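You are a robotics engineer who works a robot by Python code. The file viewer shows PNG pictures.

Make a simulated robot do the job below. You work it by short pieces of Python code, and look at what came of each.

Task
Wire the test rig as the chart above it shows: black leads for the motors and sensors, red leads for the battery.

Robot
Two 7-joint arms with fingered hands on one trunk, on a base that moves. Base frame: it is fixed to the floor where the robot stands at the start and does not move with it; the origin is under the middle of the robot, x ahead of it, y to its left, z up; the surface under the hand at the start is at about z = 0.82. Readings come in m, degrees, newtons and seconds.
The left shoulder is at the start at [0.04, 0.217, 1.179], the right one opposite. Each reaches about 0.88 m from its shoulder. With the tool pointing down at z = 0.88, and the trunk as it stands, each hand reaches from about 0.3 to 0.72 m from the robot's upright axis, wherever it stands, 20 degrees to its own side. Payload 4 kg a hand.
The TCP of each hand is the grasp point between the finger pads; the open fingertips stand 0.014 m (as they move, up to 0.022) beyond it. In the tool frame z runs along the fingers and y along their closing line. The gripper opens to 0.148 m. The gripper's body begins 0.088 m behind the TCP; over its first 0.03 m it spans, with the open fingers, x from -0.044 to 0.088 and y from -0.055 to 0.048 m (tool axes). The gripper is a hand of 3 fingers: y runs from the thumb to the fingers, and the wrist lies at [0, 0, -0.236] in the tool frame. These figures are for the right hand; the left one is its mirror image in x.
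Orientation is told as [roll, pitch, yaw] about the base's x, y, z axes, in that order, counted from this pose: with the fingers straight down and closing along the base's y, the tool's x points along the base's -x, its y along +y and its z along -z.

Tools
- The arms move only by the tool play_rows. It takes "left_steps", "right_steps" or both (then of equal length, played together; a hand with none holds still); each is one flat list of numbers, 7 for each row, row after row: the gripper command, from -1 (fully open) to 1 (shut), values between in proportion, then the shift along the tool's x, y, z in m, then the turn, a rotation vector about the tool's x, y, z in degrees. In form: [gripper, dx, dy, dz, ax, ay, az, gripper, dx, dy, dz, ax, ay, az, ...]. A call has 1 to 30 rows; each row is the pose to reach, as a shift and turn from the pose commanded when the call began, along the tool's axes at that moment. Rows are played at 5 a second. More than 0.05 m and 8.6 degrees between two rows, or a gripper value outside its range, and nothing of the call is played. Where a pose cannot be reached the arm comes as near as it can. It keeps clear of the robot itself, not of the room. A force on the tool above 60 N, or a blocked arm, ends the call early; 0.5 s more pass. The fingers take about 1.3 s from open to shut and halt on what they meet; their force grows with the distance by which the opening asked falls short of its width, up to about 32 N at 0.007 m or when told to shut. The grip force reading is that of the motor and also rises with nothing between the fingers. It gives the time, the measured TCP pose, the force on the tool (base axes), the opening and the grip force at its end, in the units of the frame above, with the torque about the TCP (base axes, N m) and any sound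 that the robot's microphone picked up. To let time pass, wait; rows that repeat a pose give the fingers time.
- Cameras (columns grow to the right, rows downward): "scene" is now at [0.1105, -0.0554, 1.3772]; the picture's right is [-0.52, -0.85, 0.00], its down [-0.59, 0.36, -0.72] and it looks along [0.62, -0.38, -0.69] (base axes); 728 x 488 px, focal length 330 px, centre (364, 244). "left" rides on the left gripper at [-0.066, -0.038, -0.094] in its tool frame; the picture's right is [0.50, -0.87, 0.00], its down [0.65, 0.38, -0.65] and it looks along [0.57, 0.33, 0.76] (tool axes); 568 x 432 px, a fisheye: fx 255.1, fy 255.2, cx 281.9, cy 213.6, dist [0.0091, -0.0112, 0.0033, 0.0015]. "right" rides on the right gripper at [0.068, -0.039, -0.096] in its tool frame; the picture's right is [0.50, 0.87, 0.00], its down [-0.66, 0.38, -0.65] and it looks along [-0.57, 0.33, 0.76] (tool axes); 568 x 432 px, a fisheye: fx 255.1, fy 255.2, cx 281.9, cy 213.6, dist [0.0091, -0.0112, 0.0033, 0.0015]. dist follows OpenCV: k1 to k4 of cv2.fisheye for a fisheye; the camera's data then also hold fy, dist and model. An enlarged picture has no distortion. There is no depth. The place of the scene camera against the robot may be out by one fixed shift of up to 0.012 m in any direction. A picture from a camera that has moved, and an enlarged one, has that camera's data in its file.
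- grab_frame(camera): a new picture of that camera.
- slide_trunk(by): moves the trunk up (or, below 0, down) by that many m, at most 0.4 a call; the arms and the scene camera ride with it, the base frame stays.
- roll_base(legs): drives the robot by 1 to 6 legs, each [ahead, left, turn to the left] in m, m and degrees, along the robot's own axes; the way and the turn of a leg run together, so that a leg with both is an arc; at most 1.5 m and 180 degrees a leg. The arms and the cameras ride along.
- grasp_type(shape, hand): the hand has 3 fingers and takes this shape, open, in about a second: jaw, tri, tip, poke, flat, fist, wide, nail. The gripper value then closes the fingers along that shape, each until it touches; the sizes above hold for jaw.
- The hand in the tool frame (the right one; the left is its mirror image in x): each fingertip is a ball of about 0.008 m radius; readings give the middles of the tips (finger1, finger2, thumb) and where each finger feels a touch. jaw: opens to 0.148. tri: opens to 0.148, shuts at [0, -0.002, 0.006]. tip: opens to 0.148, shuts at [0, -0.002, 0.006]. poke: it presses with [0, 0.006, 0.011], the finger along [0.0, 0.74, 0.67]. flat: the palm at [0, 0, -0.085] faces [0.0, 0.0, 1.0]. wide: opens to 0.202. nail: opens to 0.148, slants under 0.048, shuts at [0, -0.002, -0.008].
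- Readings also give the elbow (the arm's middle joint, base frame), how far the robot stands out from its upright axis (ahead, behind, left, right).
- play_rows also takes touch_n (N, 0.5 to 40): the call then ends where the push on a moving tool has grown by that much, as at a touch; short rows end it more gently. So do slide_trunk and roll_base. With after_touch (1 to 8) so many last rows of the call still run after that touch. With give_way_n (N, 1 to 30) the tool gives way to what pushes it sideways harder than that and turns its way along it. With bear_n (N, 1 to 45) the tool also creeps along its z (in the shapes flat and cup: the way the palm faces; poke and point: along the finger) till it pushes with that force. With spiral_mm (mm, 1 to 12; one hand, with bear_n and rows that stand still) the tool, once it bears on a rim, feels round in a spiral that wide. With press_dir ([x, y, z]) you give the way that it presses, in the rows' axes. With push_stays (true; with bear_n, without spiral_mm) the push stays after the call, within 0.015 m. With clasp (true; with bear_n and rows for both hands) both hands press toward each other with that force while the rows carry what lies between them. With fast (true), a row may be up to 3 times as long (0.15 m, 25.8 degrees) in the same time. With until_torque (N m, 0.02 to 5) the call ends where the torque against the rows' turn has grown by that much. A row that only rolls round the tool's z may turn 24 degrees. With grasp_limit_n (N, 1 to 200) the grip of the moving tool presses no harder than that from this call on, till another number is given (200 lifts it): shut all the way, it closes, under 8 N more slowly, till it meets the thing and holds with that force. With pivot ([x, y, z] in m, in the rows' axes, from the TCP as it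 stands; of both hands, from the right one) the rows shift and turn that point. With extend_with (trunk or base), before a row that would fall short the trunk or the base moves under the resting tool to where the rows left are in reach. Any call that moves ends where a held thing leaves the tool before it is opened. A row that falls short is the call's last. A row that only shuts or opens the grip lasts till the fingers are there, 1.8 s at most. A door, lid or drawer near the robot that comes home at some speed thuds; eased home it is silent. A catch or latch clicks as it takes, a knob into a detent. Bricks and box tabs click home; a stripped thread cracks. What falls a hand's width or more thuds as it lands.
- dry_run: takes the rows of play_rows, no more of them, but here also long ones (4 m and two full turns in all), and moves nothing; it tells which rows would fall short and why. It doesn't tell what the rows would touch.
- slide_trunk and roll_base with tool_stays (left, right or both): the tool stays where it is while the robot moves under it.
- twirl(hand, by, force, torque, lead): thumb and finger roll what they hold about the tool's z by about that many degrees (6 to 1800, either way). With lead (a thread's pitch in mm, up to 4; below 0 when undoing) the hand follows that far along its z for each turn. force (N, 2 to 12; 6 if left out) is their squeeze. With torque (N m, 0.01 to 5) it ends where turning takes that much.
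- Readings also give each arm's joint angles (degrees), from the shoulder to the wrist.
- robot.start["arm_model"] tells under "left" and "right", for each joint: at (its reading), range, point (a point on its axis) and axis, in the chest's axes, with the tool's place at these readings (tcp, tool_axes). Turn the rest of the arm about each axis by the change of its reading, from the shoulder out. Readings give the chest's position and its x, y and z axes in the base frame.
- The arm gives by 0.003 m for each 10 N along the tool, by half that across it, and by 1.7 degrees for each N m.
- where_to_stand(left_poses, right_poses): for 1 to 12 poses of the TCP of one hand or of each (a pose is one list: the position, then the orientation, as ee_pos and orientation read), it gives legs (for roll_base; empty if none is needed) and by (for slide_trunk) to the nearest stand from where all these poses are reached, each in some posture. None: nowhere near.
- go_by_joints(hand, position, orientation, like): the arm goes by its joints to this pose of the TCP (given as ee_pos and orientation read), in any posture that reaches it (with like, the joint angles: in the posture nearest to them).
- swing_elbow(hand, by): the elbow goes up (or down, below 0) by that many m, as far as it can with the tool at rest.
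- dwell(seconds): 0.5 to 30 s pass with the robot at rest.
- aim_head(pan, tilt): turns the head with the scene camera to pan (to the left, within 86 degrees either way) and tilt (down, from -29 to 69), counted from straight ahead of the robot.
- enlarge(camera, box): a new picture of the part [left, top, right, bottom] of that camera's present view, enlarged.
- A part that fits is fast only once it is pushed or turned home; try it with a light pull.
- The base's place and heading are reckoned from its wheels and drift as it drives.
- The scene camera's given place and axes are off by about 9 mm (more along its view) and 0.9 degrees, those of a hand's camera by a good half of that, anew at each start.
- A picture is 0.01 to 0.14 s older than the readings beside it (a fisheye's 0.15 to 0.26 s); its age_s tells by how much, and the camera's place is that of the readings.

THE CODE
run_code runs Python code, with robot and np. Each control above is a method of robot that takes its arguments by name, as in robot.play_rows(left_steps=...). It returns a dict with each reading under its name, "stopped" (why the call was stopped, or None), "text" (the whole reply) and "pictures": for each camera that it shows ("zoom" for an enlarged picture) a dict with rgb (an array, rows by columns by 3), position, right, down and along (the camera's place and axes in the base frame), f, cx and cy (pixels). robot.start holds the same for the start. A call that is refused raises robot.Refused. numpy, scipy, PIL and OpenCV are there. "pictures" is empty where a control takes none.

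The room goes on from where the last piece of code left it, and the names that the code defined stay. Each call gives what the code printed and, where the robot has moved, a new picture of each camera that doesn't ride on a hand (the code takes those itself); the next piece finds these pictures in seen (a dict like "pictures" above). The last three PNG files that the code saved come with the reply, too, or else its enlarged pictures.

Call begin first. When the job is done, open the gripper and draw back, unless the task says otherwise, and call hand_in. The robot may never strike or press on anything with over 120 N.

Request:
begin()

```text
The code runs in /workdir/runs/start0.
t: 0.0
left_ee_pos: [0.4484, -0.0587, 1.21]
left_orientation: [-0.1, 0.0, 0.1]
left_contact_force: [0.8, 0.0, -0.6]
left_torque: [0.01, -0.01, -0.01]
left_width: 0.1478
left_finger_force: 0.0
left_shape: jaw
left_fingertips: [[-0.0705, 0.0413, 0.006], [0.0712, 0.0409, 0.0058], [-0.0001, -0.0819, 0.0062]]
left_joint angles: [123.2, 1.6, -89.3, 72.4, -102.9, 125.7, -60.1]
left_elbow: [0.3437, 0.1979, 1.3809]
right_ee_pos: [0.3073, -0.4234, 1.2798]
right_orientation: [0.1, 0.0, -0.1]
right_contact_force: [-0.2, 0.7, 0.1]
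right_torque: [-0.01, 0.0, 0.0]
right_width: 0.1476
right_finger_force: 0.1
right_shape: jaw
right_fingertips: [[0.0705, 0.0409, 0.006], [-0.0702, 0.0411, 0.0062], [0.0, -0.0816, 0.0061]]
right_joint angles: [7.1, 135.1, 13.0, 97.4, -85.8, 125.2, 60.8]
right_elbow: [0.035, -0.4717, 1.4448]
trunk travel left (down, up): [-0.35, 0.156]
robot x, y, heading: [-0.0003, 0.0006, -0.1]
stands out: [0.544, 0.276, 0.276, 0.548]
chest position: [0.0033, -0.0023, 1.1786]
chest axes: [[1.0, 0.0, -0.0034], [0.0, 1.0, 0.002], [0.0034, -0.002, 1.0]]
head pan, tilt: [-31.6, 43.3]
at 0 s; pictures: scene
```

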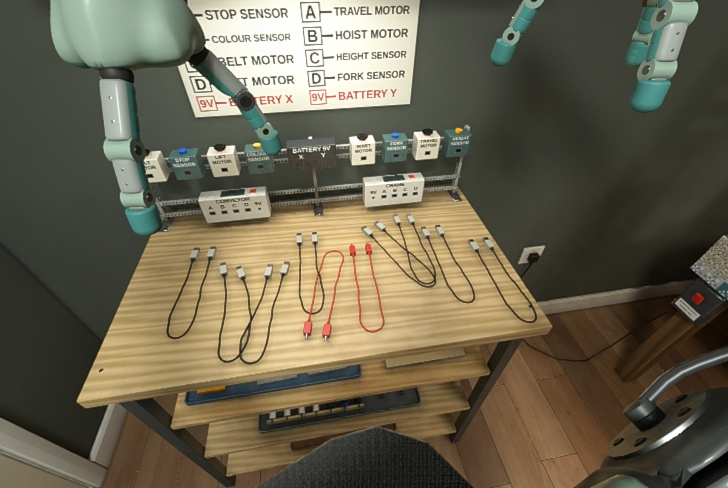

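```python
import numpy as np, cv2
from PIL import Image
print(robot.start.keys())
print(robot.start['arm_model'])
p=robot.start['pictures']['scene']
print({k:v for k,v in p.items() if k!='rgb'})
r=robot.enlarge(camera='scene',box=[170,0,430,130])
r=robot.enlarge(camera='scene',box=[130,110,330,240])
r=robot.enlarge(camera='scene',box=[290,100,490,230])
```

```text
dict_keys(['stopped', 'text', 't', 'left_ee_pos', 'left_orientation', 'left_contact_force', 'left_torque', 'left_width', 'left_finger_force', 'left_shape', 'left_fingertips', 'left_joint angles', 'left_elbow', 'right_ee_pos', 'right_orientation', 'right_contact_force', 'right_torque', 'right_width', 'right_finger_force', 'right_shape', 'right_fingertips', 'right_joint angles', 'right_elbow', 'trunk travel left (down, up)', 'robot x, y, heading', 'stands out', 'chest position', 'chest axes', 'head pan, tilt', 'pictures', 'arm_model'])
{'left': {'at': [123.15, 1.59, -89.3, 72.44, -102.87, 125.68, -60.07], 'range': [[-66.0, 170.0], [-23.0, 147.0], [-147.0, 147.0], [2.0, 144.0], [-164.0, 164.0], [-164.0, 164.0], [-172.0, 172.0]], 'point': [[0.036, 0.1487, 0.0007], [0.036, 0.2189, 0.0005], [0.1275, 0.222, 0.0607], [0.3415, 0.1994, 0.202], [0.3891, 0.1253, 0.2346], [0.4396, -0.053, 0.2708], [0.44, -0.0532, 0.2158]], 'axis': [[0.0, -1.0, 0.002], [-0.5497, 0.0016, 0.8354], [-0.835, -0.0289, -0.5494], [0.5499, -0.0138, -0.8351], [-0.2677, 0.9442, -0.1919], [0.4279, 0.7527, 0.5003], [-0.0061, 0.0033, 1.0]], 'slides': [False, False, False, False, False, False, False], 'tcp': [0.4411, -0.0538, 0.0351], 'tool_axes': [[-1.0, -0.0014, -0.0061], [-0.0014, 1.0, -0.0033], [0.0061, -0.0033, -1.0]]}, 'right': {'at': [7.11, 135.09, 13.01, 97.42, -85.79, 125.25, 60.75], 'range': [[-66.0, 170.0], [-23.0, 147.0], [-147.0, 147.0], [2.0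, 144.0], [-164.0, 164.0], [-164.0, 164.0], [-172.0, 172.0]], 'point': [[0.036, -0.1441, 0.0012], [0.036, -0.2143, 0.0014], [0.0261, -0.2915, 0.0785], [0.0316, -0.4668, 0.2669], [0.117, -0.465, 0.3057], [0.2964, -0.4178, 0.3412], [0.2967, -0.4179, 0.2862]], 'axis': [[0.0, -1.0, 0.002], [-0.9919, -0.0002, -0.1272], [-0.0901, -0.7047, 0.7038], [-0.3108, 0.6913, 0.6523], [0.9499, 0.2497, 0.188], [0.4269, 0.7544, -0.4986], [0.006, -0.0013, -1.0]], 'slides': [False, False, False, False, False, False, False], 'tcp': [0.2978, -0.4181, 0.1055], 'tool_axes': [[-1.0, 0.001, -0.006], [0.001, 1.0, -0.0013], [0.006, -0.0013, -1.0]]}}
{'position': array([ 0.1105, -0.0554,  1.3772]), 'right': array([-5.234e-01, -8.521e-01,  1.000e-04]), 'down': array([-0.5869,  0.3604, -0.725 ]), 'along': array([ 0.6177, -0.3795, -0.6887]), 'f': 329.6, 'cx': 364.0, 'cy': 244.0, 'age_s': 0.041}
at 0 s; pictures: 002_zoom.png, 003_zoom.png, 004_zoom.png
```

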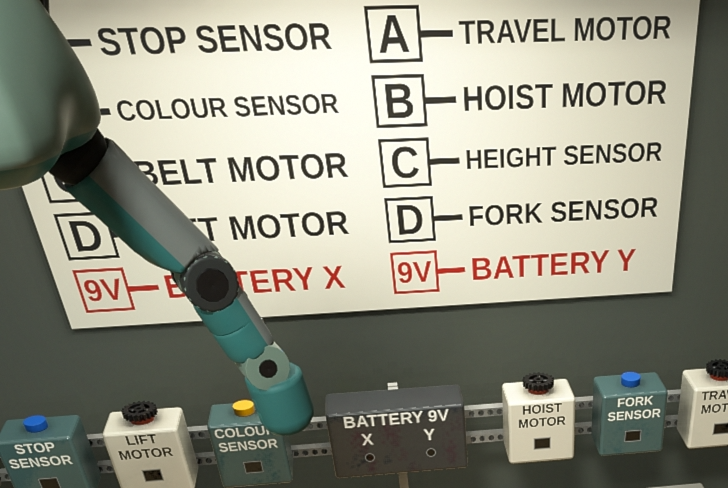

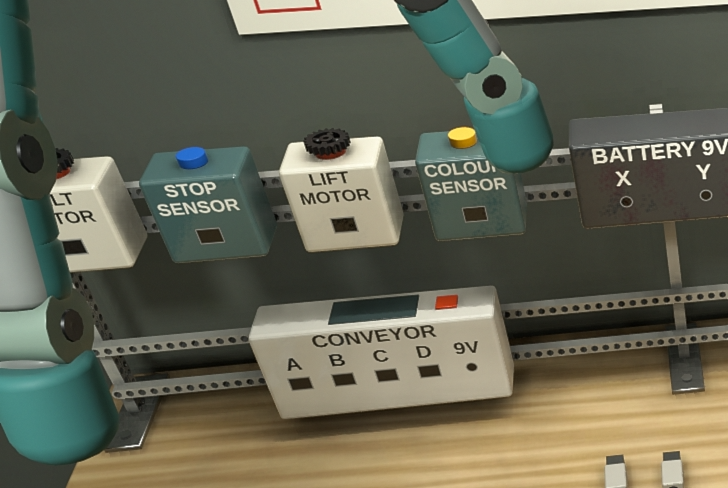

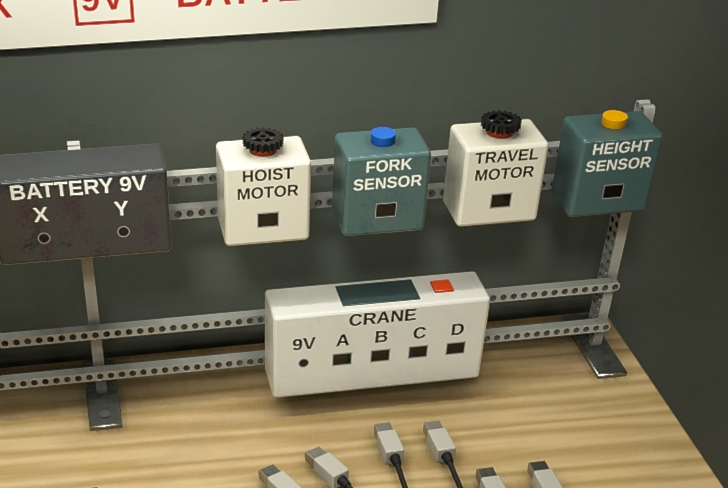

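```python
def ray(p,u,v):
    if 'dist' in p and p.get('dist') is not None:
        K=np.array([[p['f'],0,p['cx']],[0,p.get('fy',p['f']),p['cy']],[0,0,1]])
        xy=cv2.fisheye.undistortPoints(np.array([[[u,v]]],float),K,np.array(p['dist'],float)).ravel()
    else:
        xy=np.array([(u-p['cx'])/p['f'],(v-p['cy'])/p.get('fy',p['f'])])
    d=np.array(p['along'])+xy[0]*np.array(p['right'])+xy[1]*np.array(p['down'])
    return np.array(p['position']),d/np.linalg.norm(d)
def onz(p,u,v,z):
    o,d=ray(p,u,v); return o+d*(z-o[2])/d[2]
p0=robot.start['pictures']['scene']
for n,(u,v) in dict(fl=(78,405),fr=(551,327),br=(462,191),bl=(160,217),foot_m=(319,213),foot_r=(459,198),foot_l=(163,229)).items():
    print(n,onz(p0,u,v,0.82).round(3))
r=robot.enlarge(camera='scene',box=[150,220,360,370])
r=robot.enlarge(camera='scene',box=[340,200,550,340])
r=robot.enlarge(camera='scene',box=[280,220,400,350])
```

```text
fl [0.53  0.231 0.82 ]
fr [ 0.221 -0.549  0.82 ]
br [ 0.652 -0.728  0.82 ]
bl [0.987 0.049 0.82 ]
foot_m [ 0.779 -0.322  0.82 ]
foot_r [ 0.631 -0.696  0.82 ]
foot_l [0.929 0.05  0.82 ]
at 0 s; pictures: 005_zoom.png, 006_zoom.png, 007_zoom.png
```

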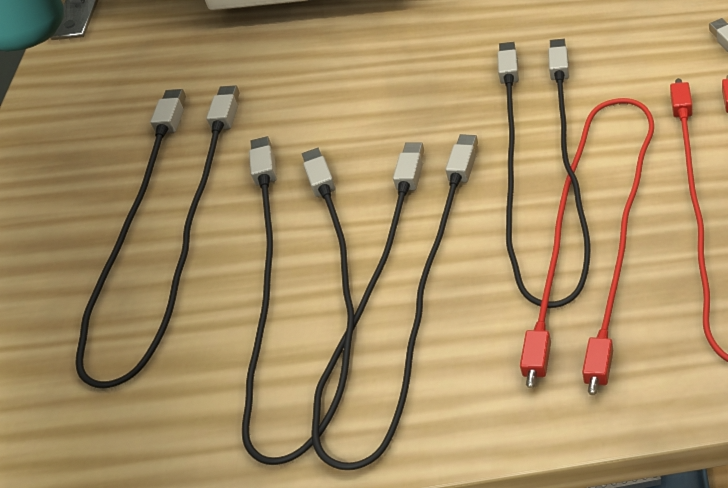

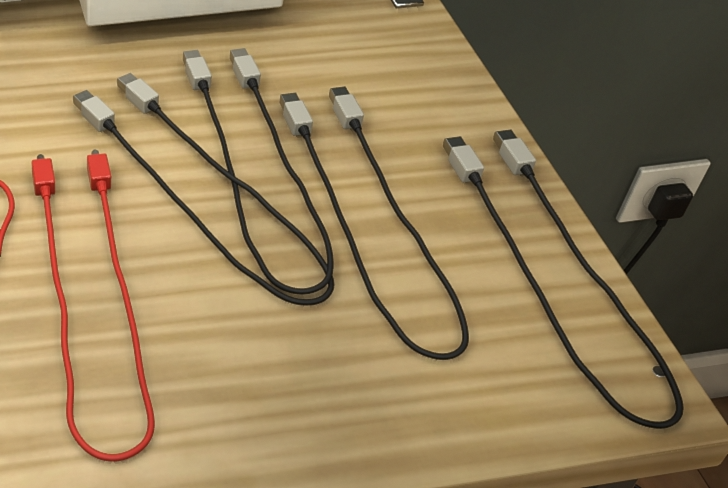

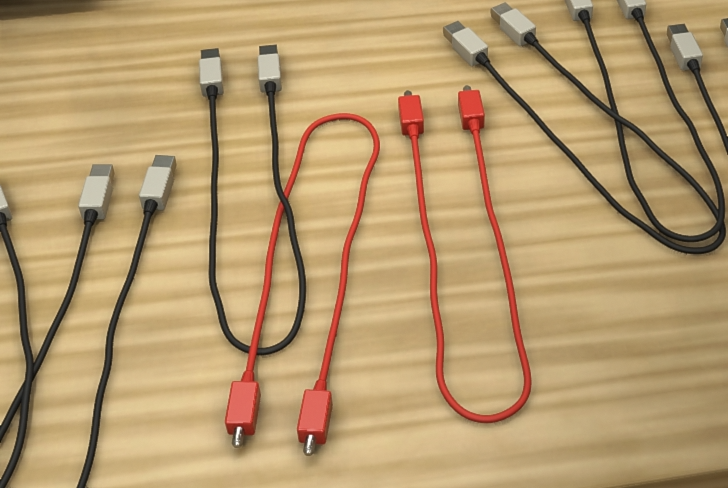

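```python
import time
from scipy.spatial.transform import Rotation as Rot
R0=np.diag([-1.,1,-1])
S={'last':robot.start}
def o2R(o): return Rot.from_euler('xyz',o,degrees=True).as_matrix()@R0
def R2o(R): return Rot.from_matrix(R@R0.T).as_euler('xyz',degrees=True)
def upd(r):
    if 'left_ee_pos' in r or 'right_ee_pos' in r:
        d=dict(S['last']); d.update(r); S['last']=d
    return r
def pose(h):
    r=S['last']; return np.array(r[h+'_ee_pos'],float),o2R(r[h+'_orientation'])
G={'left':-1.,'right':-1.}
def mkrows(h,P,R,g=None,step=0.04,astep=7.5,n=None,frm=None):
    p,Rc=pose(h) if frm is None else frm
    d=Rc.T@(np.array(P)-p); rv=Rot.from_matrix(Rc.T@R).as_rotvec(degrees=True)
    if n is None: n=int(max(1,np.ceil(np.linalg.norm(d)/step),np.ceil(np.linalg.norm(rv)/astep)))
    g=G[h] if g is None else g
    return [[g,*(d*(i+1)/n),*(rv*(i+1)/n)] for i in range(n)]
def play(h,rows,**kw):
    r=robot.play_rows(**{h+'_steps':[float(x) for row in rows for x in row]},**kw)
    G[h]=rows[-1][0]
    return upd(r)
def dry(h,P,R):
    rows=mkrows(h,P,R)
    if len(rows)>30: rows=mkrows(h,P,R,n=30)
    return robot.dry_run(**{h+'_steps':[float(x) for row in rows for x in row]})
def move(h,P,R=None,g=None,step=0.04,astep=7.5,**kw):
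    if R is None: R=pose(h)[1]
    while True:
        rows=mkrows(h,P,R,g,step,astep)
        r=play(h,rows[:30],**kw)
        if len(rows)<=30 or r['stopped']: break
    if r['stopped']: print('STOP',r['stopped'])
    return r
print(dry('left',[0.45,0.25,1.2],o2R([0,0,0]))['text'])
r=move('left',[0.45,0.25,1.2],o2R([0,0,0]))
print(r['text'])
r=upd(robot.aim_head(pan=-22,tilt=15))
r=robot.enlarge(camera='scene',box=[200,50,520,270])
```

```text
every row is in reach
left fingertips at the last pose, as now bent (base frame): [[0.52, 0.293, 1.195], [0.378, 0.293, 1.195], [0.449, 0.17, 1.195]]
t: 2.4
left_ee_pos: [0.4489, 0.2505, 1.1999]
left_orientation: [-0.1, 0.1, 0.1]
left_contact_force: [-0.4, -0.3, 0.2]
left_torque: [0.01, 0.01, 0.01]
left_width: 0.1478
left_finger_force: 0.1
left_shape: jaw
left_fingertips: [[-0.0705, 0.0413, 0.006], [0.0712, 0.0409, 0.0058], [-0.0001, -0.0819, 0.0062]]
left_joint angles: [130.7, 43.4, -102.8, 95.4, -105.9, 129.1, -84.2]
left_elbow: [0.2619, 0.4453, 1.364]
right_ee_pos: [0.3077, -0.4231, 1.2798]
right_orientation: [0.2, 0.1, -0.1]
right_contact_force: [0.4, 0.6, 0.8]
right_torque: [-0.04, 0.01, 0.03]
right_width: 0.1476
right_finger_force: 0.1
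right_shape: jaw
right_fingertips: [[0.0705, 0.0409, 0.006], [-0.0702, 0.0411, 0.0062], [0.0, -0.0816, 0.0061]]
right_joint angles: [7.0, 135.0, 12.9, 97.2, -85.8, 125.3, 60.5]
right_elbow: [0.0383, -0.4708, 1.4437]
left joints allow a turn about the tool's z of: [90.0, -270.0]
trunk travel left (down, up): [-0.35, 0.156]
robot x, y, heading: [-0.0003, 0.0006, -0.1]
stands out: [0.544, 0.276, 0.519, 0.547]
chest position: [0.0043, -0.0001, 1.1785]
chest axes: [[1.0, 0.0, -0.0033], [0.0, 1.0, 0.0009], [0.0033, -0.0009, 1.0]]
head pan, tilt: [-31.6, 43.3]
at 4 s; pictures: scene, 011_zoom.png
```

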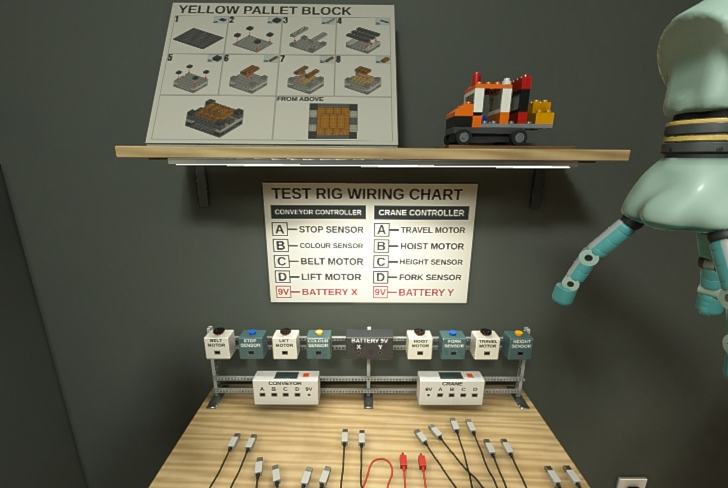

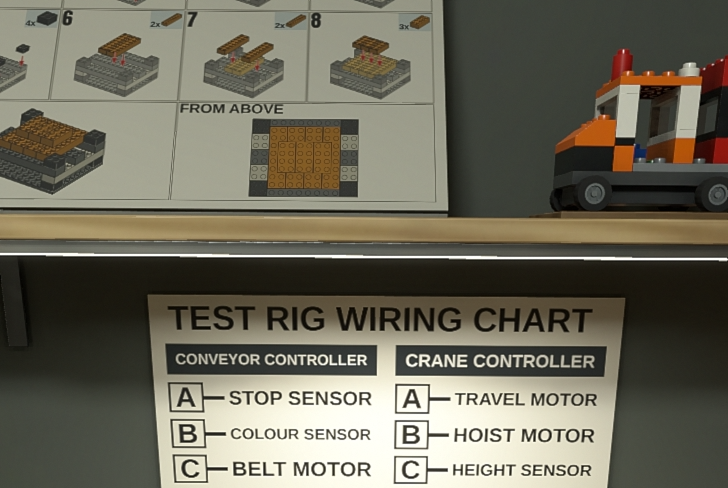

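```python
def grab(c):
    r=robot.grab_frame(camera=c); return r['pictures'][c]
def save(im,name):
    Image.fromarray(np.asarray(im).astype(np.uint8)).save(name)
pA=seen['scene']
upd(robot.aim_head(pan=-80,tilt=30)); a=grab('scene')
upd(robot.aim_head(pan=45,tilt=30)); b=grab('scene')
save(a['rgb'],'a.png'); save(b['rgb'],'b.png')
upd(robot.aim_head(pan=-22,tilt=40))
```

```text
at 10 s; pictures: scene, a.png, b.png
```

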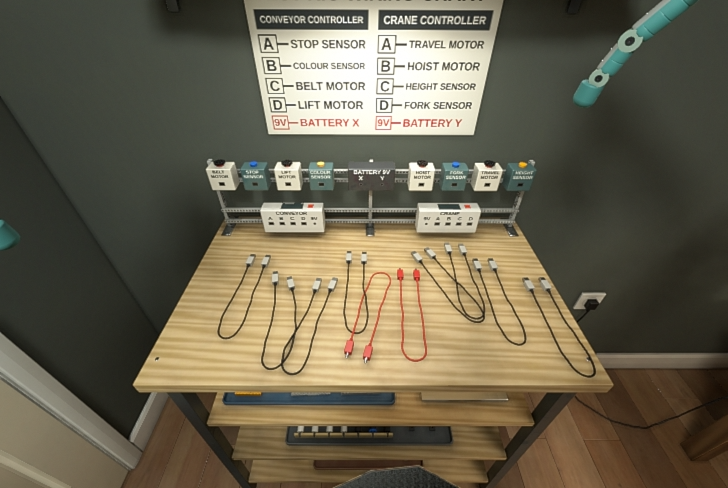

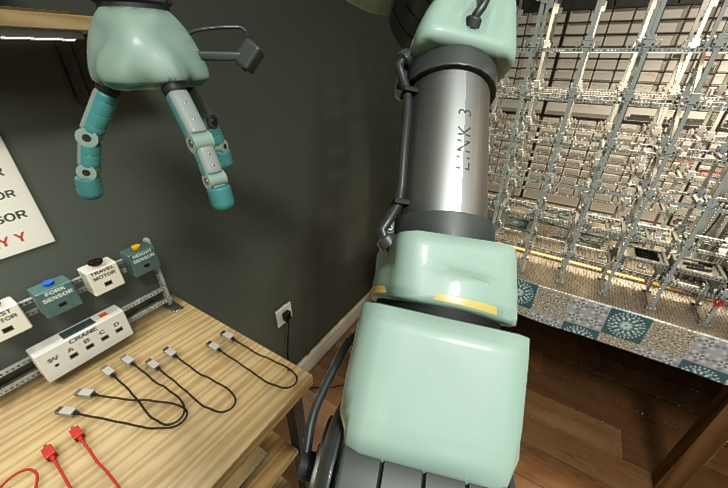

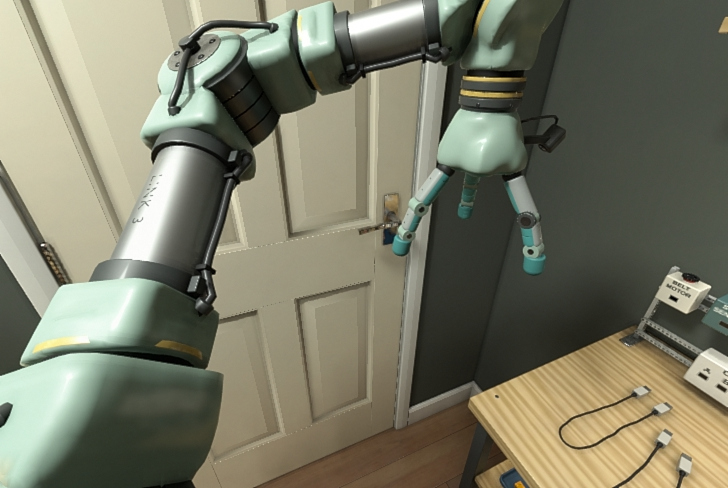

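```python
p=seen['scene']
pts={n:onz(p,u,v,0.82) for n,(u,v) in dict(fl=(134,386),fr=(612,386),foot_l=(229,232),foot_m=(370,232),foot_r=(512,232)).items()}
for n in pts: print(n,pts[n].round(3))
d=pts['fl']-pts['fr']; print(np.degrees(np.arctan2(-d[0],d[1])))
d=pts['foot_l']-pts['foot_r']; print(np.degrees(np.arctan2(-d[0],d[1])))
r=upd(robot.roll_base(legs=[[0,0,-21.7]]))
print(r['text'])
upd(robot.aim_head(pan=0,tilt=40))
```

```text
fl [0.533 0.229 0.82 ]
fr [ 0.22  -0.549  0.82 ]
foot_l [0.929 0.038 0.82 ]
foot_m [ 0.783 -0.325  0.82 ]
foot_r [ 0.636 -0.69   0.82 ]
-21.92282612319164
-21.891589406125533
t: 11.4
left_ee_pos: [0.5102, 0.0689, 1.2001]
left_orientation: [0.0, 0.2, -21.4]
left_contact_force: [-0.1, 1.0, 0.6]
left_torque: [-0.01, 0.0, -0.01]
left_width: 0.1478
left_finger_force: 0.0
left_shape: jaw
left_fingertips: [[-0.0705, 0.0413, 0.006], [0.0712, 0.0409, 0.0058], [-0.0001, -0.0819, 0.0062]]
left_joint angles: [130.8, 43.3, -102.9, 95.1, -105.9, 129.2, -84.4]
left_elbow: [0.4055, 0.3187, 1.3601]
right_ee_pos: [0.1304, -0.5047, 1.2788]
right_orientation: [0.3, 0.1, -21.6]
right_contact_force: [0.9, -0.3, 0.3]
right_torque: [0.01, -0.01, 0.02]
right_width: 0.1476
right_finger_force: 0.1
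right_shape: jaw
right_fingertips: [[0.0705, 0.0409, 0.006], [-0.0702, 0.0411, 0.0062], [0.0, -0.0816, 0.0061]]
right_joint angles: [7.0, 135.0, 12.9, 97.2, -85.8, 125.3, 60.5]
right_elbow: [-0.1373, -0.4495, 1.4444]
trunk travel left (down, up): [-0.35, 0.156]
robot x, y, heading: [0.0012, 0.0015, -21.4]
stands out: [0.545, 0.276, 0.52, 0.546]
chest position: [0.0041, -0.0005, 1.1785]
chest axes: [[0.9306, -0.3661, -0.0033], [0.3661, 0.9306, 0.0], [0.003, -0.0012, 1.0]]
head pan, tilt: [-21.9, 39.9]
at 13 s; pictures: scene
```

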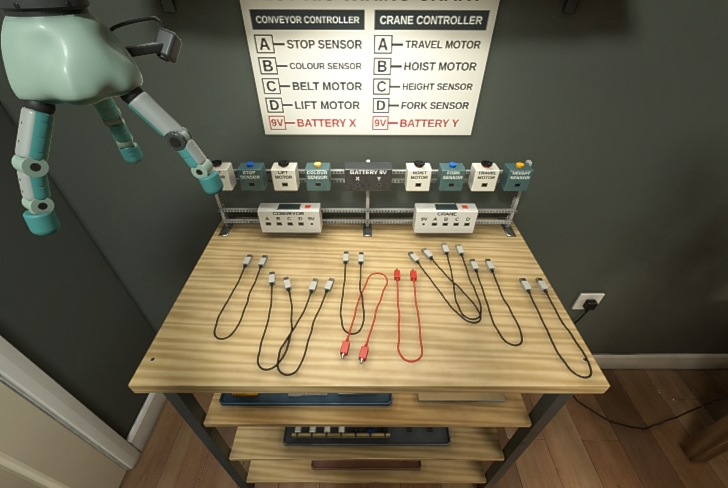

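```python
YAW=-21.9
RT=Rot.from_euler('z',YAW,degrees=True).as_matrix()
def B(p): return RT@np.array(p,float)
def T(p): return RT.T@np.array(p,float)
def RE(ax,a): return Rot.from_euler(ax,a,degrees=True).as_matrix()
def tp(h):
    p,R=pose(h); return T(p),RT.T@R
def mv(h,P,R=None,**kw):
    return move(h,B(P),None if R is None else RT@R,**kw)
def dr(h,P,R): return dry(h,B(P),RT@R)['text']
def show(h):
    r=S['last']; p,R=tp(h)
    print(h,'T pos',p.round(4),'ori',R2o(R).round(1),'F',T(r[h+'_contact_force']).round(1),'w',r[h+'_width'],'gf',r[h+'_finger_force'],'elbow',T(r[h+'_elbow']).round(2),'q',r[h+'_joint angles'])
print(dr('right',[0.40,-0.15,1.15],R0))
mv('right',[0.40,-0.15,1.15],R0); show('right')
for sh in ['jaw','tri','tip','nail']:
    r=upd(robot.grasp_type(shape=sh,hand='right'))
    for g in [-1,0,0.5,0.6,0.7,0.8,1.0]:
        r=play('right',[[g,0,0,0,0,0,0]])
        print(sh,g,r['right_width'],r['right_fingertips'],r['right_finger_force'])
```

```text
every row is in reach
right fingertips at the last pose, as now bent (base frame): [[0.264, -0.223, 1.146], [0.396, -0.276, 1.146], [0.284, -0.364, 1.146]]
right T pos [ 0.3994 -0.1508  1.1516] ori [0.2 0.1 0.3] F [-0.1  0.5  0.3] w 0.1476 gf 0.1 elbow [ 0.26 -0.39  1.41] q [-40.8, 146.1, 64.2, 112.1, -81.1, 97.6, 126.2]
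jaw -1 0.1476 [[0.0705, 0.0409, 0.006], [-0.0702, 0.0411, 0.0062], [0.0, -0.0816, 0.0061]] 0.1
jaw 0 0.0735 [[0.0391, 0.0221, 0.0058], [-0.038, 0.0219, 0.0061], [-0.0003, -0.0443, 0.006]] 0.0
jaw 0.5 0.037 [[0.0219, 0.013, 0.0058], [-0.0227, 0.0124, 0.0059], [0.001, -0.0265, 0.0056]] 0.0
jaw 0.6 0.0278 [[0.0184, 0.0111, 0.0056], [-0.0189, 0.0121, 0.0064], [0.0, -0.0221, 0.0061]] 0.1
jaw 0.7 0.0205 [[0.013, 0.0075, 0.0057], [-0.0134, 0.0069, 0.0049], [0.0002, -0.0165, 0.0048]] 0.1
jaw 0.8 0.0134 [[0.0066, 0.0029, 0.0028], [-0.007, 0.0019, 0.0027], [0.0002, -0.0109, 0.003]] 0.1
jaw 1.0 0.0 [[0.0054, 0.0034, 0.0064], [-0.004, 0.0036, 0.0059], [-0.0003, -0.0048, 0.0053]] 32.2
tri -1 0.1477 [[0.0708, 0.0416, 0.0057], [-0.0722, 0.041, 0.0056], [-0.0004, -0.0826, 0.0059]] 0.0
tri 0 0.0735 [[0.039, 0.0224, 0.005], [-0.0375, 0.0233, 0.0062], [-0.0002, -0.045, 0.005]] 0.1
tri 0.5 0.0357 [[0.021, 0.0113, 0.0057], [-0.0201, 0.012, 0.0051], [-0.0007, -0.0243, 0.0052]] 0.0
tri 0.6 0.028 [[0.0199, 0.0108, 0.0055], [-0.0191, 0.0113, 0.0058], [-0.0004, -0.022, 0.0057]] 0.2
tri 0.7 0.0216 [[0.0161, 0.009, 0.0066], [-0.0172, 0.009, 0.0059], [0.0001, -0.0188, 0.0062]] 0.1
tri 0.8 0.0153 [[0.0116, 0.0072, 0.0049], [-0.0121, 0.0074, 0.0056], [-0.0005, -0.0147, 0.0058]] 0.0
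tri 1.0 0.0 [[0.0051, 0.0033, 0.0056], [-0.0044, 0.0034, 0.0064], [0.0, -0.0065, 0.005]] 32.6
tip -1 0.1479 [[0.0705, 0.0407, 0.0065], [-0.071, 0.0415, 0.0061], [0.0005, -0.0832, 0.0065]] 0.1
tip 0 0.0731 [[0.0382, 0.023, 0.0065], [-0.0383, 0.0225, 0.0058], [-0.0005, -0.045, 0.0061]] 0.1
tip 0.5 0.0312 [[0.0116, 0.0069, 0.0004], [-0.0111, 0.0055, 0.0008], [-0.0007, -0.0171, 0.002]] 0.1
tip 0.6 0.0288 [[0.019, 0.0111, 0.0063], [-0.0183, 0.0112, 0.0062], [0.0, -0.0224, 0.0069]] 0.1
tip 0.7 0.0221 [[0.0167, 0.009, 0.0064], [-0.0167, 0.0086, 0.005], [-0.0002, -0.0185, 0.0064]] 0.0
tip 0.8 0.0134 [[0.0109, 0.0056, 0.0046], [-0.0107, 0.0073, 0.0045], [0.0001, -0.0143, 0.0051]] 0.0
tip 1.0 0.0 [[0.0046, 0.0024, 0.0062], [-0.0039, 0.0028, 0.0067], [0.0001, -0.0049, 0.0049]] 31.8
nail -1 0.147 [[0.0715, 0.0404, 0.0059], [-0.0714, 0.0405, 0.0061], [0.0002, -0.0813, 0.0057]] 0.0
nail 0 0.0712 [[0.0337, 0.0187, 0.0049], [-0.0337, 0.0192, 0.0056], [0.0002, -0.0421, 0.0064]] 0.1
nail 0.5 0.0355 [[0.0204, 0.0133, -0.0082], [-0.0206, 0.0135, -0.0079], [0.0001, -0.027, -0.0085]] 0.1
nail 0.6 0.0282 [[0.0191, 0.0112, -0.0077], [-0.0192, 0.0108, -0.0083], [-0.0008, -0.0225, -0.0078]] 0.1
nail 0.7 0.0189 [[0.0095, 0.0061, -0.0131], [-0.0102, 0.0054, -0.0133], [-0.0005, -0.014, -0.0104]] 0.1
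nail 0.8 0.0145 [[0.0121, 0.0077, -0.0087], [-0.0135, 0.0063, -0.0085], [0.0, -0.0158, -0.008]] 0.0
nail 1.0 0.0 [[0.0049, 0.003, -0.0083], [-0.0065, 0.0042, -0.0095], [0.0002, -0.0053, -0.0082]] 32.3
at 51 s; pictures: scene
```

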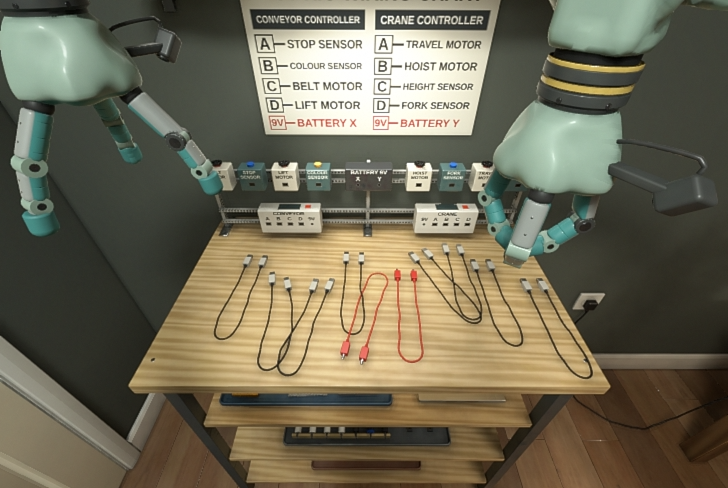

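```python
def zoom(c,box):
    return robot.enlarge(camera=c,box=[float(x) for x in box])['pictures']['zoom']
def hcat(ims):
    h=max(i.shape[0] for i in ims)
    return np.hstack([np.pad(i,((0,h-i.shape[0]),(0,0),(0,0))) for i in ims])
def vcat(ims):
    w=max(i.shape[1] for i in ims)
    return np.vstack([np.pad(i,((0,0),(0,w-i.shape[1]),(0,0))) for i in ims])
def grip(h,g,n=3,**kw): return play(h,[[g,0,0,0,0,0,0]]*n,**kw)
ims=[]
for sh in ['nail','jaw']:
    r=upd(robot.grasp_type(shape=sh,hand='right'))
    r=grip('right',0.65,6); print(r['right_width'],r['right_fingertips'])
    a=zoom('scene',[450,130,660,290]); b=grab('right')
    ims.append(hcat([a['rgb'],b['rgb']]))
save(vcat(ims),'a.png')
print({k:v for k,v in b.items() if k!='rgb'})
```

```text
0.0255 [[0.0185, 0.0095, -0.0074], [-0.0167, 0.0103, -0.0078], [0.0002, -0.0206, -0.0078]]
0.0281 [[0.0186, 0.0104, 0.0063], [-0.0189, 0.0094, 0.0072], [-0.0004, -0.0213, 0.0053]]
{'position': array([ 0.2369, -0.2999,  1.248 ]), 'right': array([-0.1468,  0.9891,  0.0027]), 'down': array([0.7487, 0.1093, 0.6539]), 'along': array([ 0.6464,  0.0981, -0.7566]), 'f': 255.1, 'cx': 281.9, 'cy': 213.6, 'fy': 255.2, 'dist': array([ 0.0091, -0.0112,  0.0033,  0.0015]), 'model': 'fisheye', 'age_s': 0.256}
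at 59 s; pictures: scene, a.png
```

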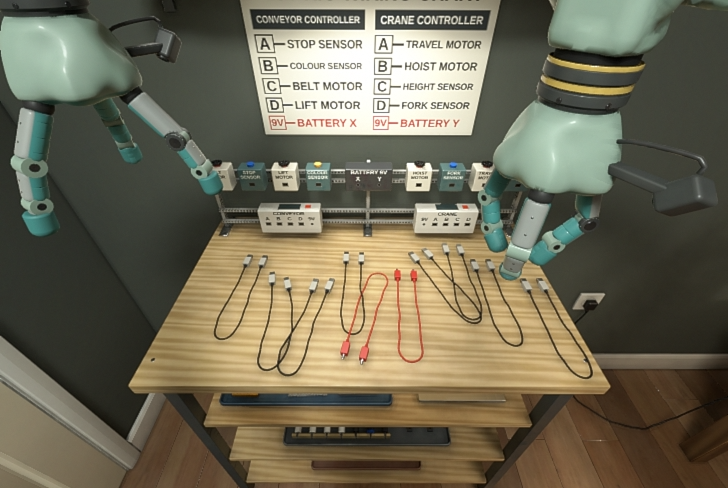

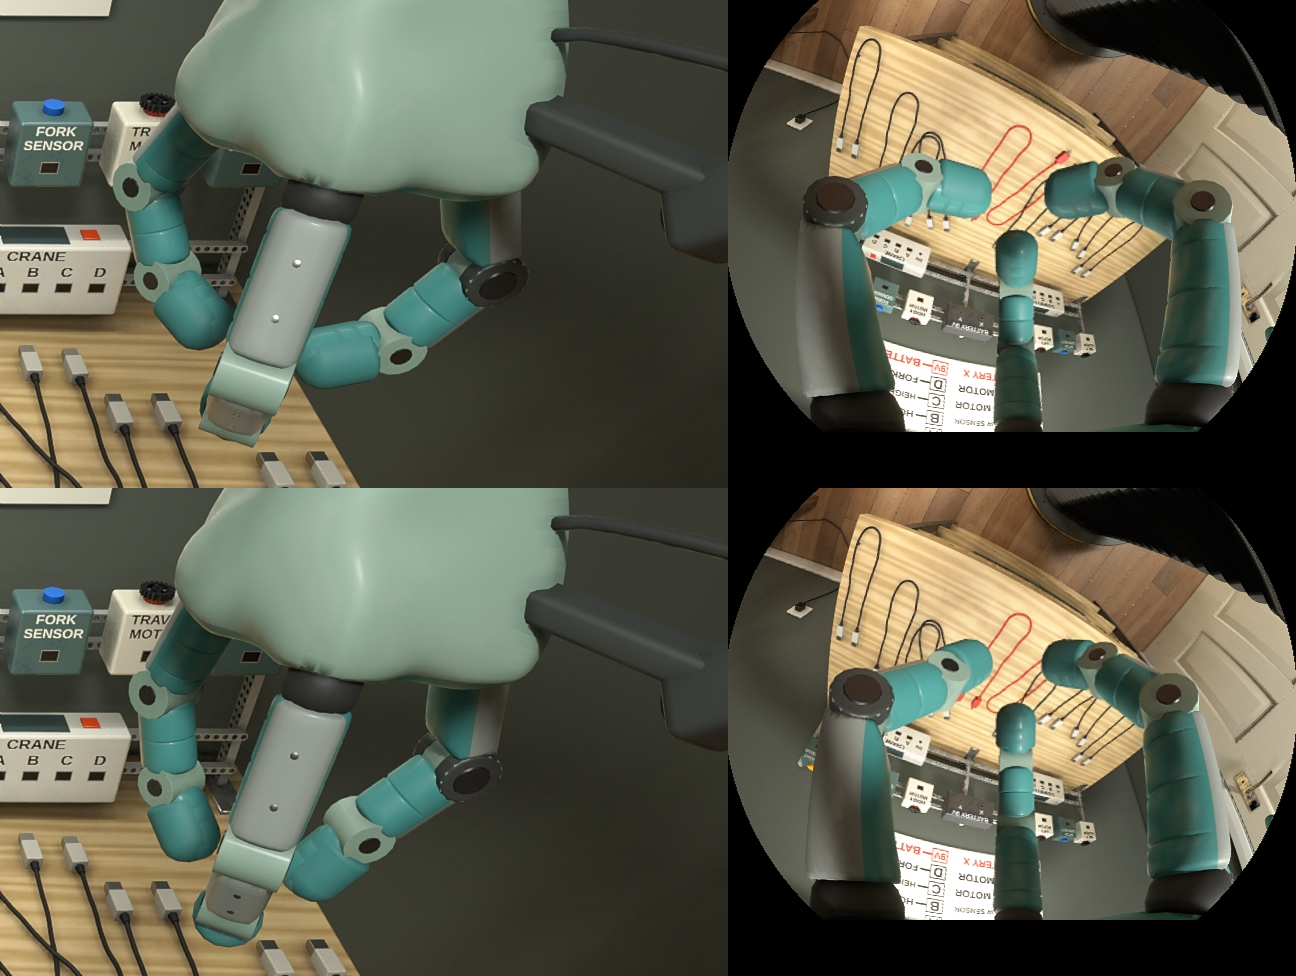

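```python
mv('right',[0.35,-0.35,1.15],R0)
mv('left',[0.35,0.38,1.2],R0)
a=zoom('scene',[325,240,425,307]); b=zoom('scene',[250,150,370,240]); c=zoom('scene',[320,325,400,378]); d=zoom('scene',[380,150,500,240])
save(vcat([hcat([a['rgb'],c['rgb']]),hcat([b['rgb'],d['rgb']])]),'a.png')
for z in (a,b,c,d): print(z['rgb'].shape,{k:v for k,v in z.items() if k!='rgb'})
Z=dict(a=a,b=b,c=c,d=d)
```

```text
(488, 728, 3) {'position': array([ 0.1194, -0.0468,  1.3838]), 'right': array([-0.3658, -0.9307,  0.    ]), 'down': array([-0.5993,  0.2356, -0.7651]), 'along': array([ 0.712 , -0.2799, -0.644 ]), 'f': 2399.6, 'cx': 283.9, 'cy': 29.2, 'age_s': 0.035}
(488, 728, 3) {'position': array([ 0.1194, -0.0468,  1.3838]), 'right': array([-0.3658, -0.9307,  0.    ]), 'down': array([-0.5993,  0.2356, -0.7651]), 'along': array([ 0.712 , -0.2799, -0.644 ]), 'f': 1787.2, 'cx': 656.8, 'cy': 509.7, 'age_s': 0.035}
(488, 728, 3) {'position': array([ 0.1194, -0.0468,  1.3838]), 'right': array([-0.3658, -0.9307,  0.    ]), 'down': array([-0.5993,  0.2356, -0.7651]), 'along': array([ 0.712 , -0.2799, -0.644 ]), 'f': 2999.5, 'cx': 400.4, 'cy': -734.2, 'age_s': 0.035}
(488, 728, 3) {'position': array([ 0.1194, -0.0468,  1.3838]), 'right': array([-0.3658, -0.9307,  0.    ]), 'down': array([-0.5993,  0.2356, -0.7651]), 'along': array([ 0.712 , -0.2799, -0.644 ]), 'f': 1787.2, 'cx': -48.1, 'cy': 509.7, 'age_s': 0.035}
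at 64 s; pictures: scene, a.png
```

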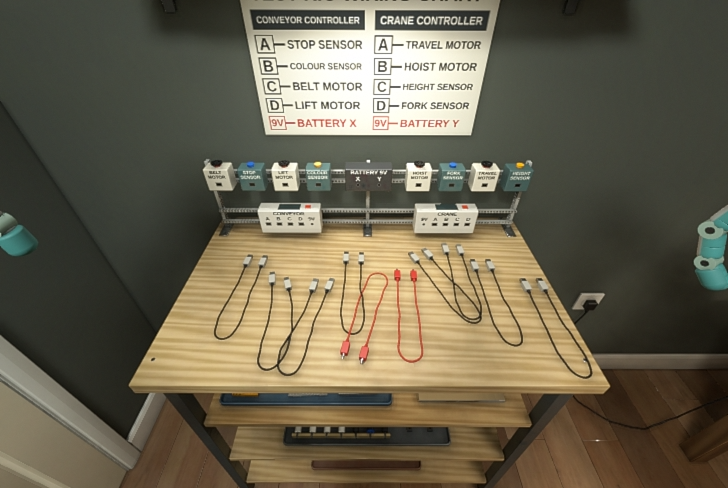

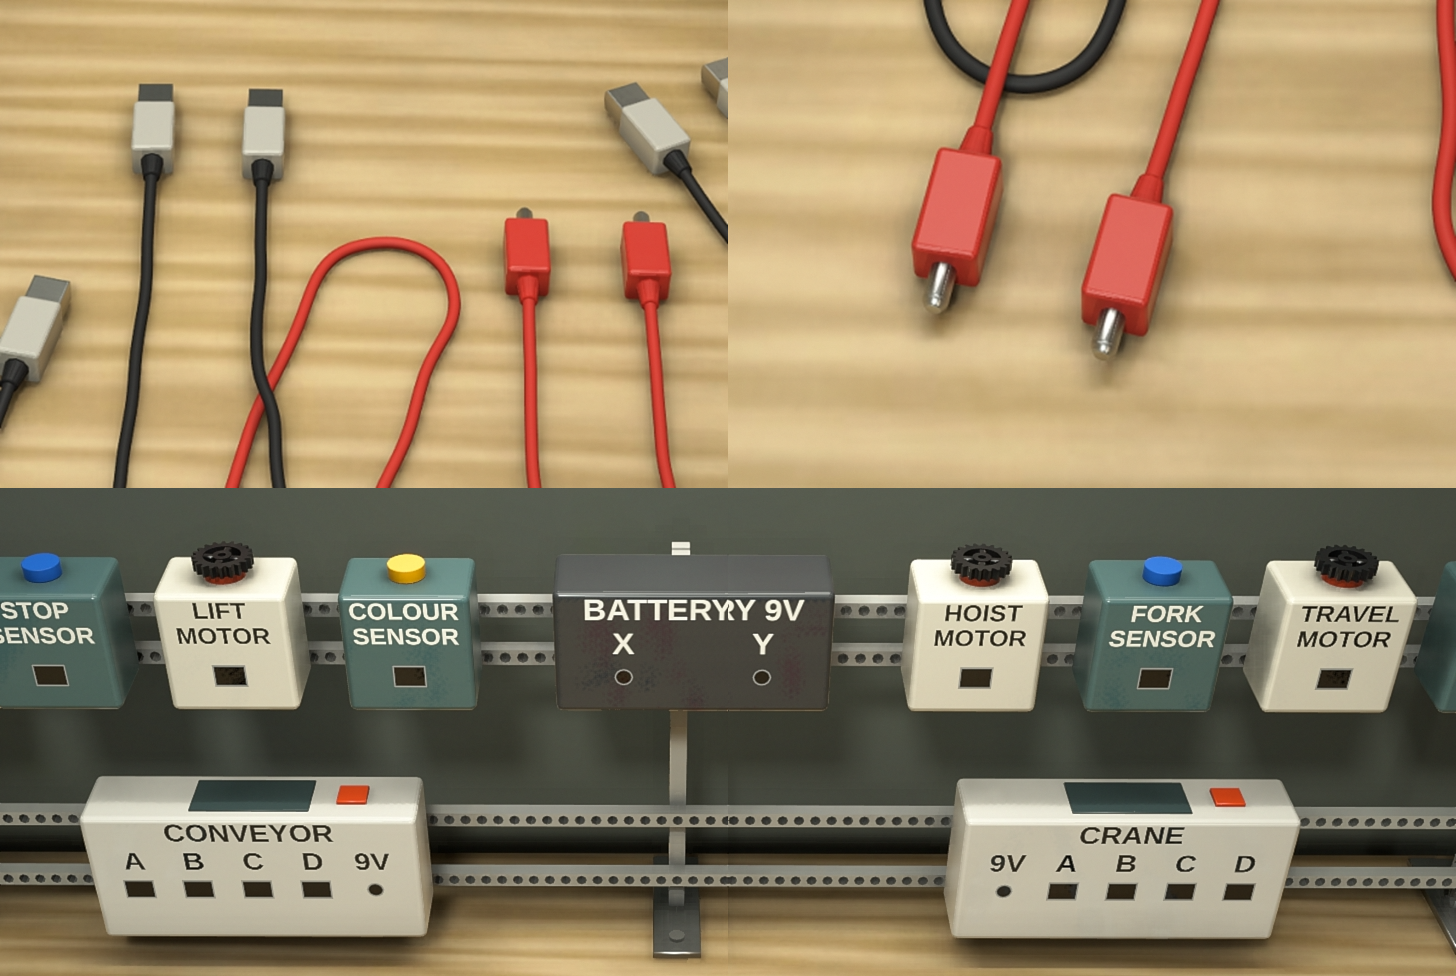

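```python
def pen(th,yaw=0,roll=0):
    t=np.radians(th)
    R=np.array([[0,-1,0],[-np.cos(t),0,-np.sin(t)],[np.sin(t),0,-np.cos(t)]]).T
    return RE('z',yaw)@RE('x',roll)@R
def PB(P,R): return [float(x) for x in list(B(P))+list(R2o(RT@R))]
for h,s in (('right',-1),('left',1)):
    ps=[PB([0.79,s*0.35,1.0],pen(55)),PB([0.79,s*0.02,1.0],pen(55)),PB([0.79,s*0.25,0.88],pen(55)),PB([0.79,s*0.12,0.88],pen(55)),PB([0.65,s*0.2,0.83],pen(55)),PB([0.55,s*0.3,0.83],pen(55))]
    print(robot.where_to_stand(**{h+'_poses':ps})['text'])
print(dr('right',[0.62,-0.2,1.0],pen(55)))
print(dr('left',[0.62,0.2,1.0],pen(55)))
show('left');show('right')
```

```text
legs: [[0.075, 0.0, 0.0]]
by: 0.0
legs: [[0.075, 0.0, 0.0]]
by: 0.0
right hand would fall short: row 14 (row 14: joint 2, 5 at its end (1 is at the shoulder); short by 0.02 m and 6.0 degrees; another posture of the arm reaches the last pose; with extend_with the robot looks for a place from which the rows are in reach)
right fingertips at the last pose, as now bent (base frame): [[0.494, -0.434, 0.99], [0.508, -0.4, 0.991], [0.516, -0.423, 1.017]]
left hand would fall short: row 14 (row 14: joint 5 at its end (1 is at the shoulder); short by 0.022 m and 6.0 degrees; another posture of the arm reaches the last pose; with extend_with the robot looks for a place from which the rows are in reach)
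left fingertips at the last pose, as now bent (base frame): [[0.659, 0.026, 0.964], [0.606, -0.106, 0.964], [0.698, -0.066, 1.065]]
left T pos [0.3487 0.3822 1.2008] ori [-0.1  0.1  0. ] F [-0.1  0.5  0.2] w 0.1478 gf 0.1 elbow [0.14 0.54 1.33] q [148.7, 64.9, -115.0, 108.0, -114.0, 142.3, -102.6]
right T pos [ 0.3485 -0.3486  1.1497] ori [-0.3  0.1 -0.2] F [ 0.9 -0.3  0.3] w 0.0281 gf 0.0 elbow [ 0.14 -0.53  1.35] q [-22.4, 118.0, 46.1, 117.9, -96.9, 116.7, 97.1]
at 64 s; pictures: scene
```

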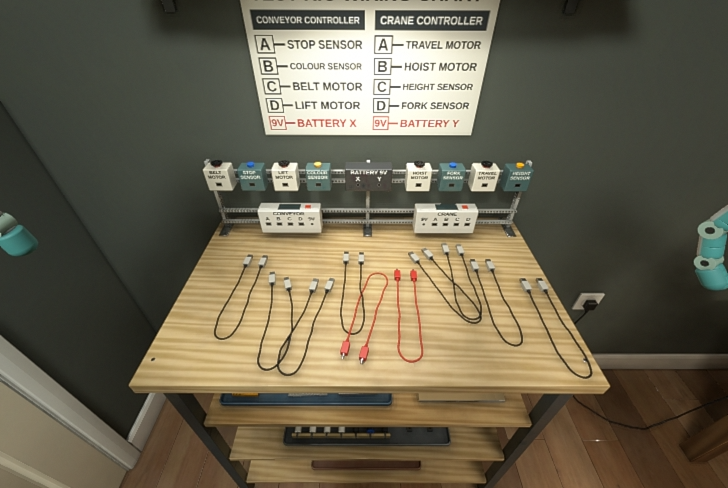

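```python
from scipy.optimize import least_squares
AM=robot.start['arm_model']
def rodr(ax,a):
    K=np.array([[0,-ax[2],ax[1]],[ax[2],0,-ax[0]],[-ax[1],ax[0],0]]); return np.eye(3)+np.sin(a)*K+(1-np.cos(a))*K@K
for h in AM:
    m=AM[h]; m['ax']=np.array(m['axis'])/np.linalg.norm(m['axis'],axis=1)[:,None]; m['pt']=np.array(m['point']); m['rg']=np.array(m['range']); m['Rt']=np.array(m['tool_axes']).T
def fk(h,q):
    m=AM[h]; R=np.eye(3); t=np.zeros(3); pts=[]; axs=[]
    for i in range(7):
        pts.append(R@m['pt'][i]+t); axs.append(R@m['ax'][i])
        Ri=rodr(m['ax'][i],np.radians(q[i]-m['at'][i])); ti=m['pt'][i]-Ri@m['pt'][i]
        t=R@ti+t; R=R@Ri
    return R@np.array(m['tcp'])+t,R@m['Rt'],np.array(pts),np.array(axs)
def chest():
    r=S['last']; return T(r['chest position']),RT.T@np.array(r['chest axes']).T
for h in ('left','right'):
    c,Rc=chest(); p,R,pts,_=fk(h,S['last'][h+'_joint angles'])
    print((c+Rc@p).round(3),tp(h)[0].round(3),R2o(Rc@R).round(1),(c+Rc@pts[3]).round(3))
def ik(h,P,R,q0,c=None,Rc=None,wm=0.02,wq=0.0):
    if c is None: c,Rc=chest()
    if Rc is None: Rc=np.eye(3)
    rg=AM[h]['rg']; mid=rg.mean(1); half=(rg[:,1]-rg[:,0])/2
    Pc=Rc.T@(np.array(P)-c); Rr=Rc.T@R
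    def f(q):
        p,Rq,_,_=fk(h,q)
        return np.r_[(p-Pc)*10,Rot.from_matrix(Rr.T@Rq).as_rotvec()*2,wm*((q-mid)/half)**3,wq*(q-q0)/100]
    s=least_squares(f,np.clip(q0,rg[:,0]+.5,rg[:,1]-.5),bounds=(rg[:,0],rg[:,1]),max_nfev=60)
    q=s.x; e=np.linalg.norm(s.fun[:6]); marg=np.min(np.minimum(q-rg[:,0],rg[:,1]-q))
    return q,e,marg,c+Rc@fk(h,q)[2][3]
rng=np.random.default_rng(0)
def iks(h,P,R,c=None,n=14):
    rg=AM[h]['rg']; out=[]
    for i in range(n):
        q,e,m,el=ik(h,P,R,rng.uniform(rg[:,0],rg[:,1]),c)
        if e<0.02 and not any(np.abs(q-o[0]).max()<15 for o in out): out.append((q,e,m,el))
    return sorted(out,key=lambda o:-o[2])
t0=time.time()
for P in ([0.79,-0.2,0.88],[0.62,-0.2,0.83]):
    print(P)
    for q,e,m,el in iks('right',P,pen(55),np.array([0.08,0,1.18])): print(q.round(0),round(e,3),round(m),el.round(2))
print(time.time()-t0)
```

```text
[0.344 0.384 1.202] [0.349 0.382 1.201] [-0.2 -0.2  0.1] [0.139 0.54  1.326]
[ 0.345 -0.346  1.153] [ 0.348 -0.349  1.15 ] [-0.5 -0.1 -0.1] [ 0.135 -0.525  1.35 ]
[0.79, -0.2, 0.88]
[ 61.  34. -74.  88.  36. -67. -95.] 0.0 56 [ 0.4  -0.4   1.04]
[ 34.   0.  -3.  88. 157.  79. -19.] 0.0 7 [ 0.35 -0.21  0.9 ]
[0.62, -0.2, 0.83]
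[ 36.  43. -64. 121.  25. -88. -82.] 0.0 23 [ 0.29 -0.45  0.96]
[ 23.  36. -46. 121.  25. -88. -98.] 0.0 23 [ 0.26 -0.41  0.91]
[ 16.  29. -33. 120. 153.  87.  17.] 0.0 11 [ 0.23 -0.38  0.87]
[ 36.  44. -65. 120. 154.  88.  47.] 0.0 10 [ 0.3  -0.45  0.96]
2.8381145000457764
at 64 s; pictures: none, as the robot has not moved
```

```python
r=upd(robot.roll_base(legs=[[0.07,0,-0.4]])); print(r['stopped'],r['robot x, y, heading'])
def gj(h,P,R,like=None):
    kw={} if like is None else dict(like=[float(x) for x in like])
    r=upd(robot.go_by_joints(hand=h,position=[float(x) for x in B(P)],orientation=[float(x) for x in R2o(RT@R)],**kw))
    if r['stopped']: print('STOP',r['stopped'])
    return r
QR=np.array([61,34,-74,88,36,-67,-95.])
q,e,m,el=ik('right',[0.60,-0.25,1.08],pen(55),QR); print(q.round(),e,m,el)
for o in iks('left',[0.79,0.2,0.88],pen(55)): print(o[0].round(),o[2],o[3].round(2))
gj('right',[0.60,-0.25,1.08],pen(55),q); show('right')
save(grab('right')['rgb'],'a.png')
```

```text
None [0.0658, -0.0254, -21.9]
[  87.   59.  -78.  137.   74. -102.  -71.] 0.0002855003268177465 6.735311798045728 [ 0.32151332 -0.51319928  1.17682292]
[ 35.  -0.  -3.  86. 157.  78. -18.] 7.47004005545088 [0.34 0.22 0.9 ]
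right T pos [ 0.5999 -0.2499  1.0802] ori [-55.1   0.1  90. ] F [-0.4 -0.7 -0.4] w 0.0282 gf 0.1 elbow [ 0.32 -0.52  1.18] q [86.6, 59.3, -77.0, 138.6, 75.0, -104.2, -69.7]
at 72 s; pictures: scene, a.png
```

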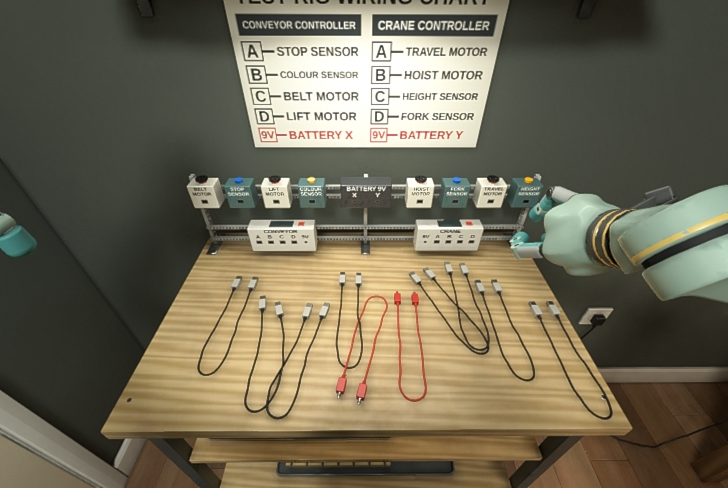

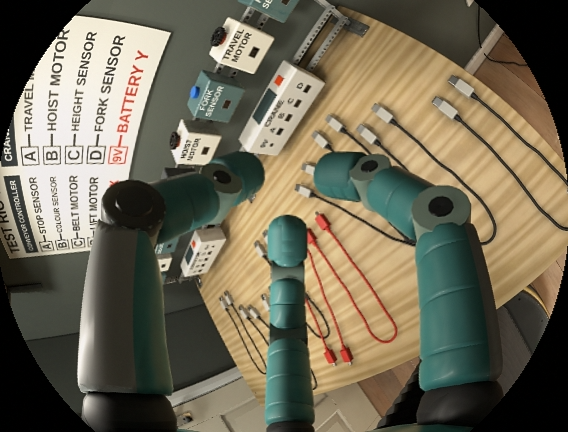

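```python
q,e,m,el=ik('left',[0.79,0.2,0.88],pen(55),QR); print(q.round(),e,m,el)
def meta(z): return {k:v for k,v in z.items() if k!='rgb'}
a=zoom('right',[200,10,350,170]); print(a['rgb'].shape,meta(a)); print(meta(grab('right')))
b=zoom('scene',[395,165,545,265])
save(hcat([a['rgb'],b['rgb']]),'a.png')
```

```text
[ 62.  33. -74.  87.  37. -67. -95.] 1.6185631780488814e-05 56.24602306192987 [0.39856328 0.39565023 1.03555154]
(568, 568, 3) {'position': array([ 0.3863, -0.4974,  1.1668]), 'right': array([-0.6486, -0.2797, -0.7078]), 'down': array([-0.452 ,  0.8898,  0.0626]), 'along': array([ 0.6123,  0.3605, -0.7036]), 'f': 630.9, 'cx': 308.6, 'cy': 676.7, 'age_s': 0.254}
{'position': array([ 0.3863, -0.4974,  1.1668]), 'right': array([-0.6486, -0.2797, -0.7078]), 'down': array([-0.452 ,  0.8898,  0.0626]), 'along': array([ 0.6123,  0.3605, -0.7036]), 'f': 255.1, 'cx': 281.9, 'cy': 213.6, 'fy': 255.2, 'dist': array([ 0.0091, -0.0112,  0.0033,  0.0015]), 'model': 'fisheye', 'age_s': 0.254}
at 72 s; pictures: a.png
```

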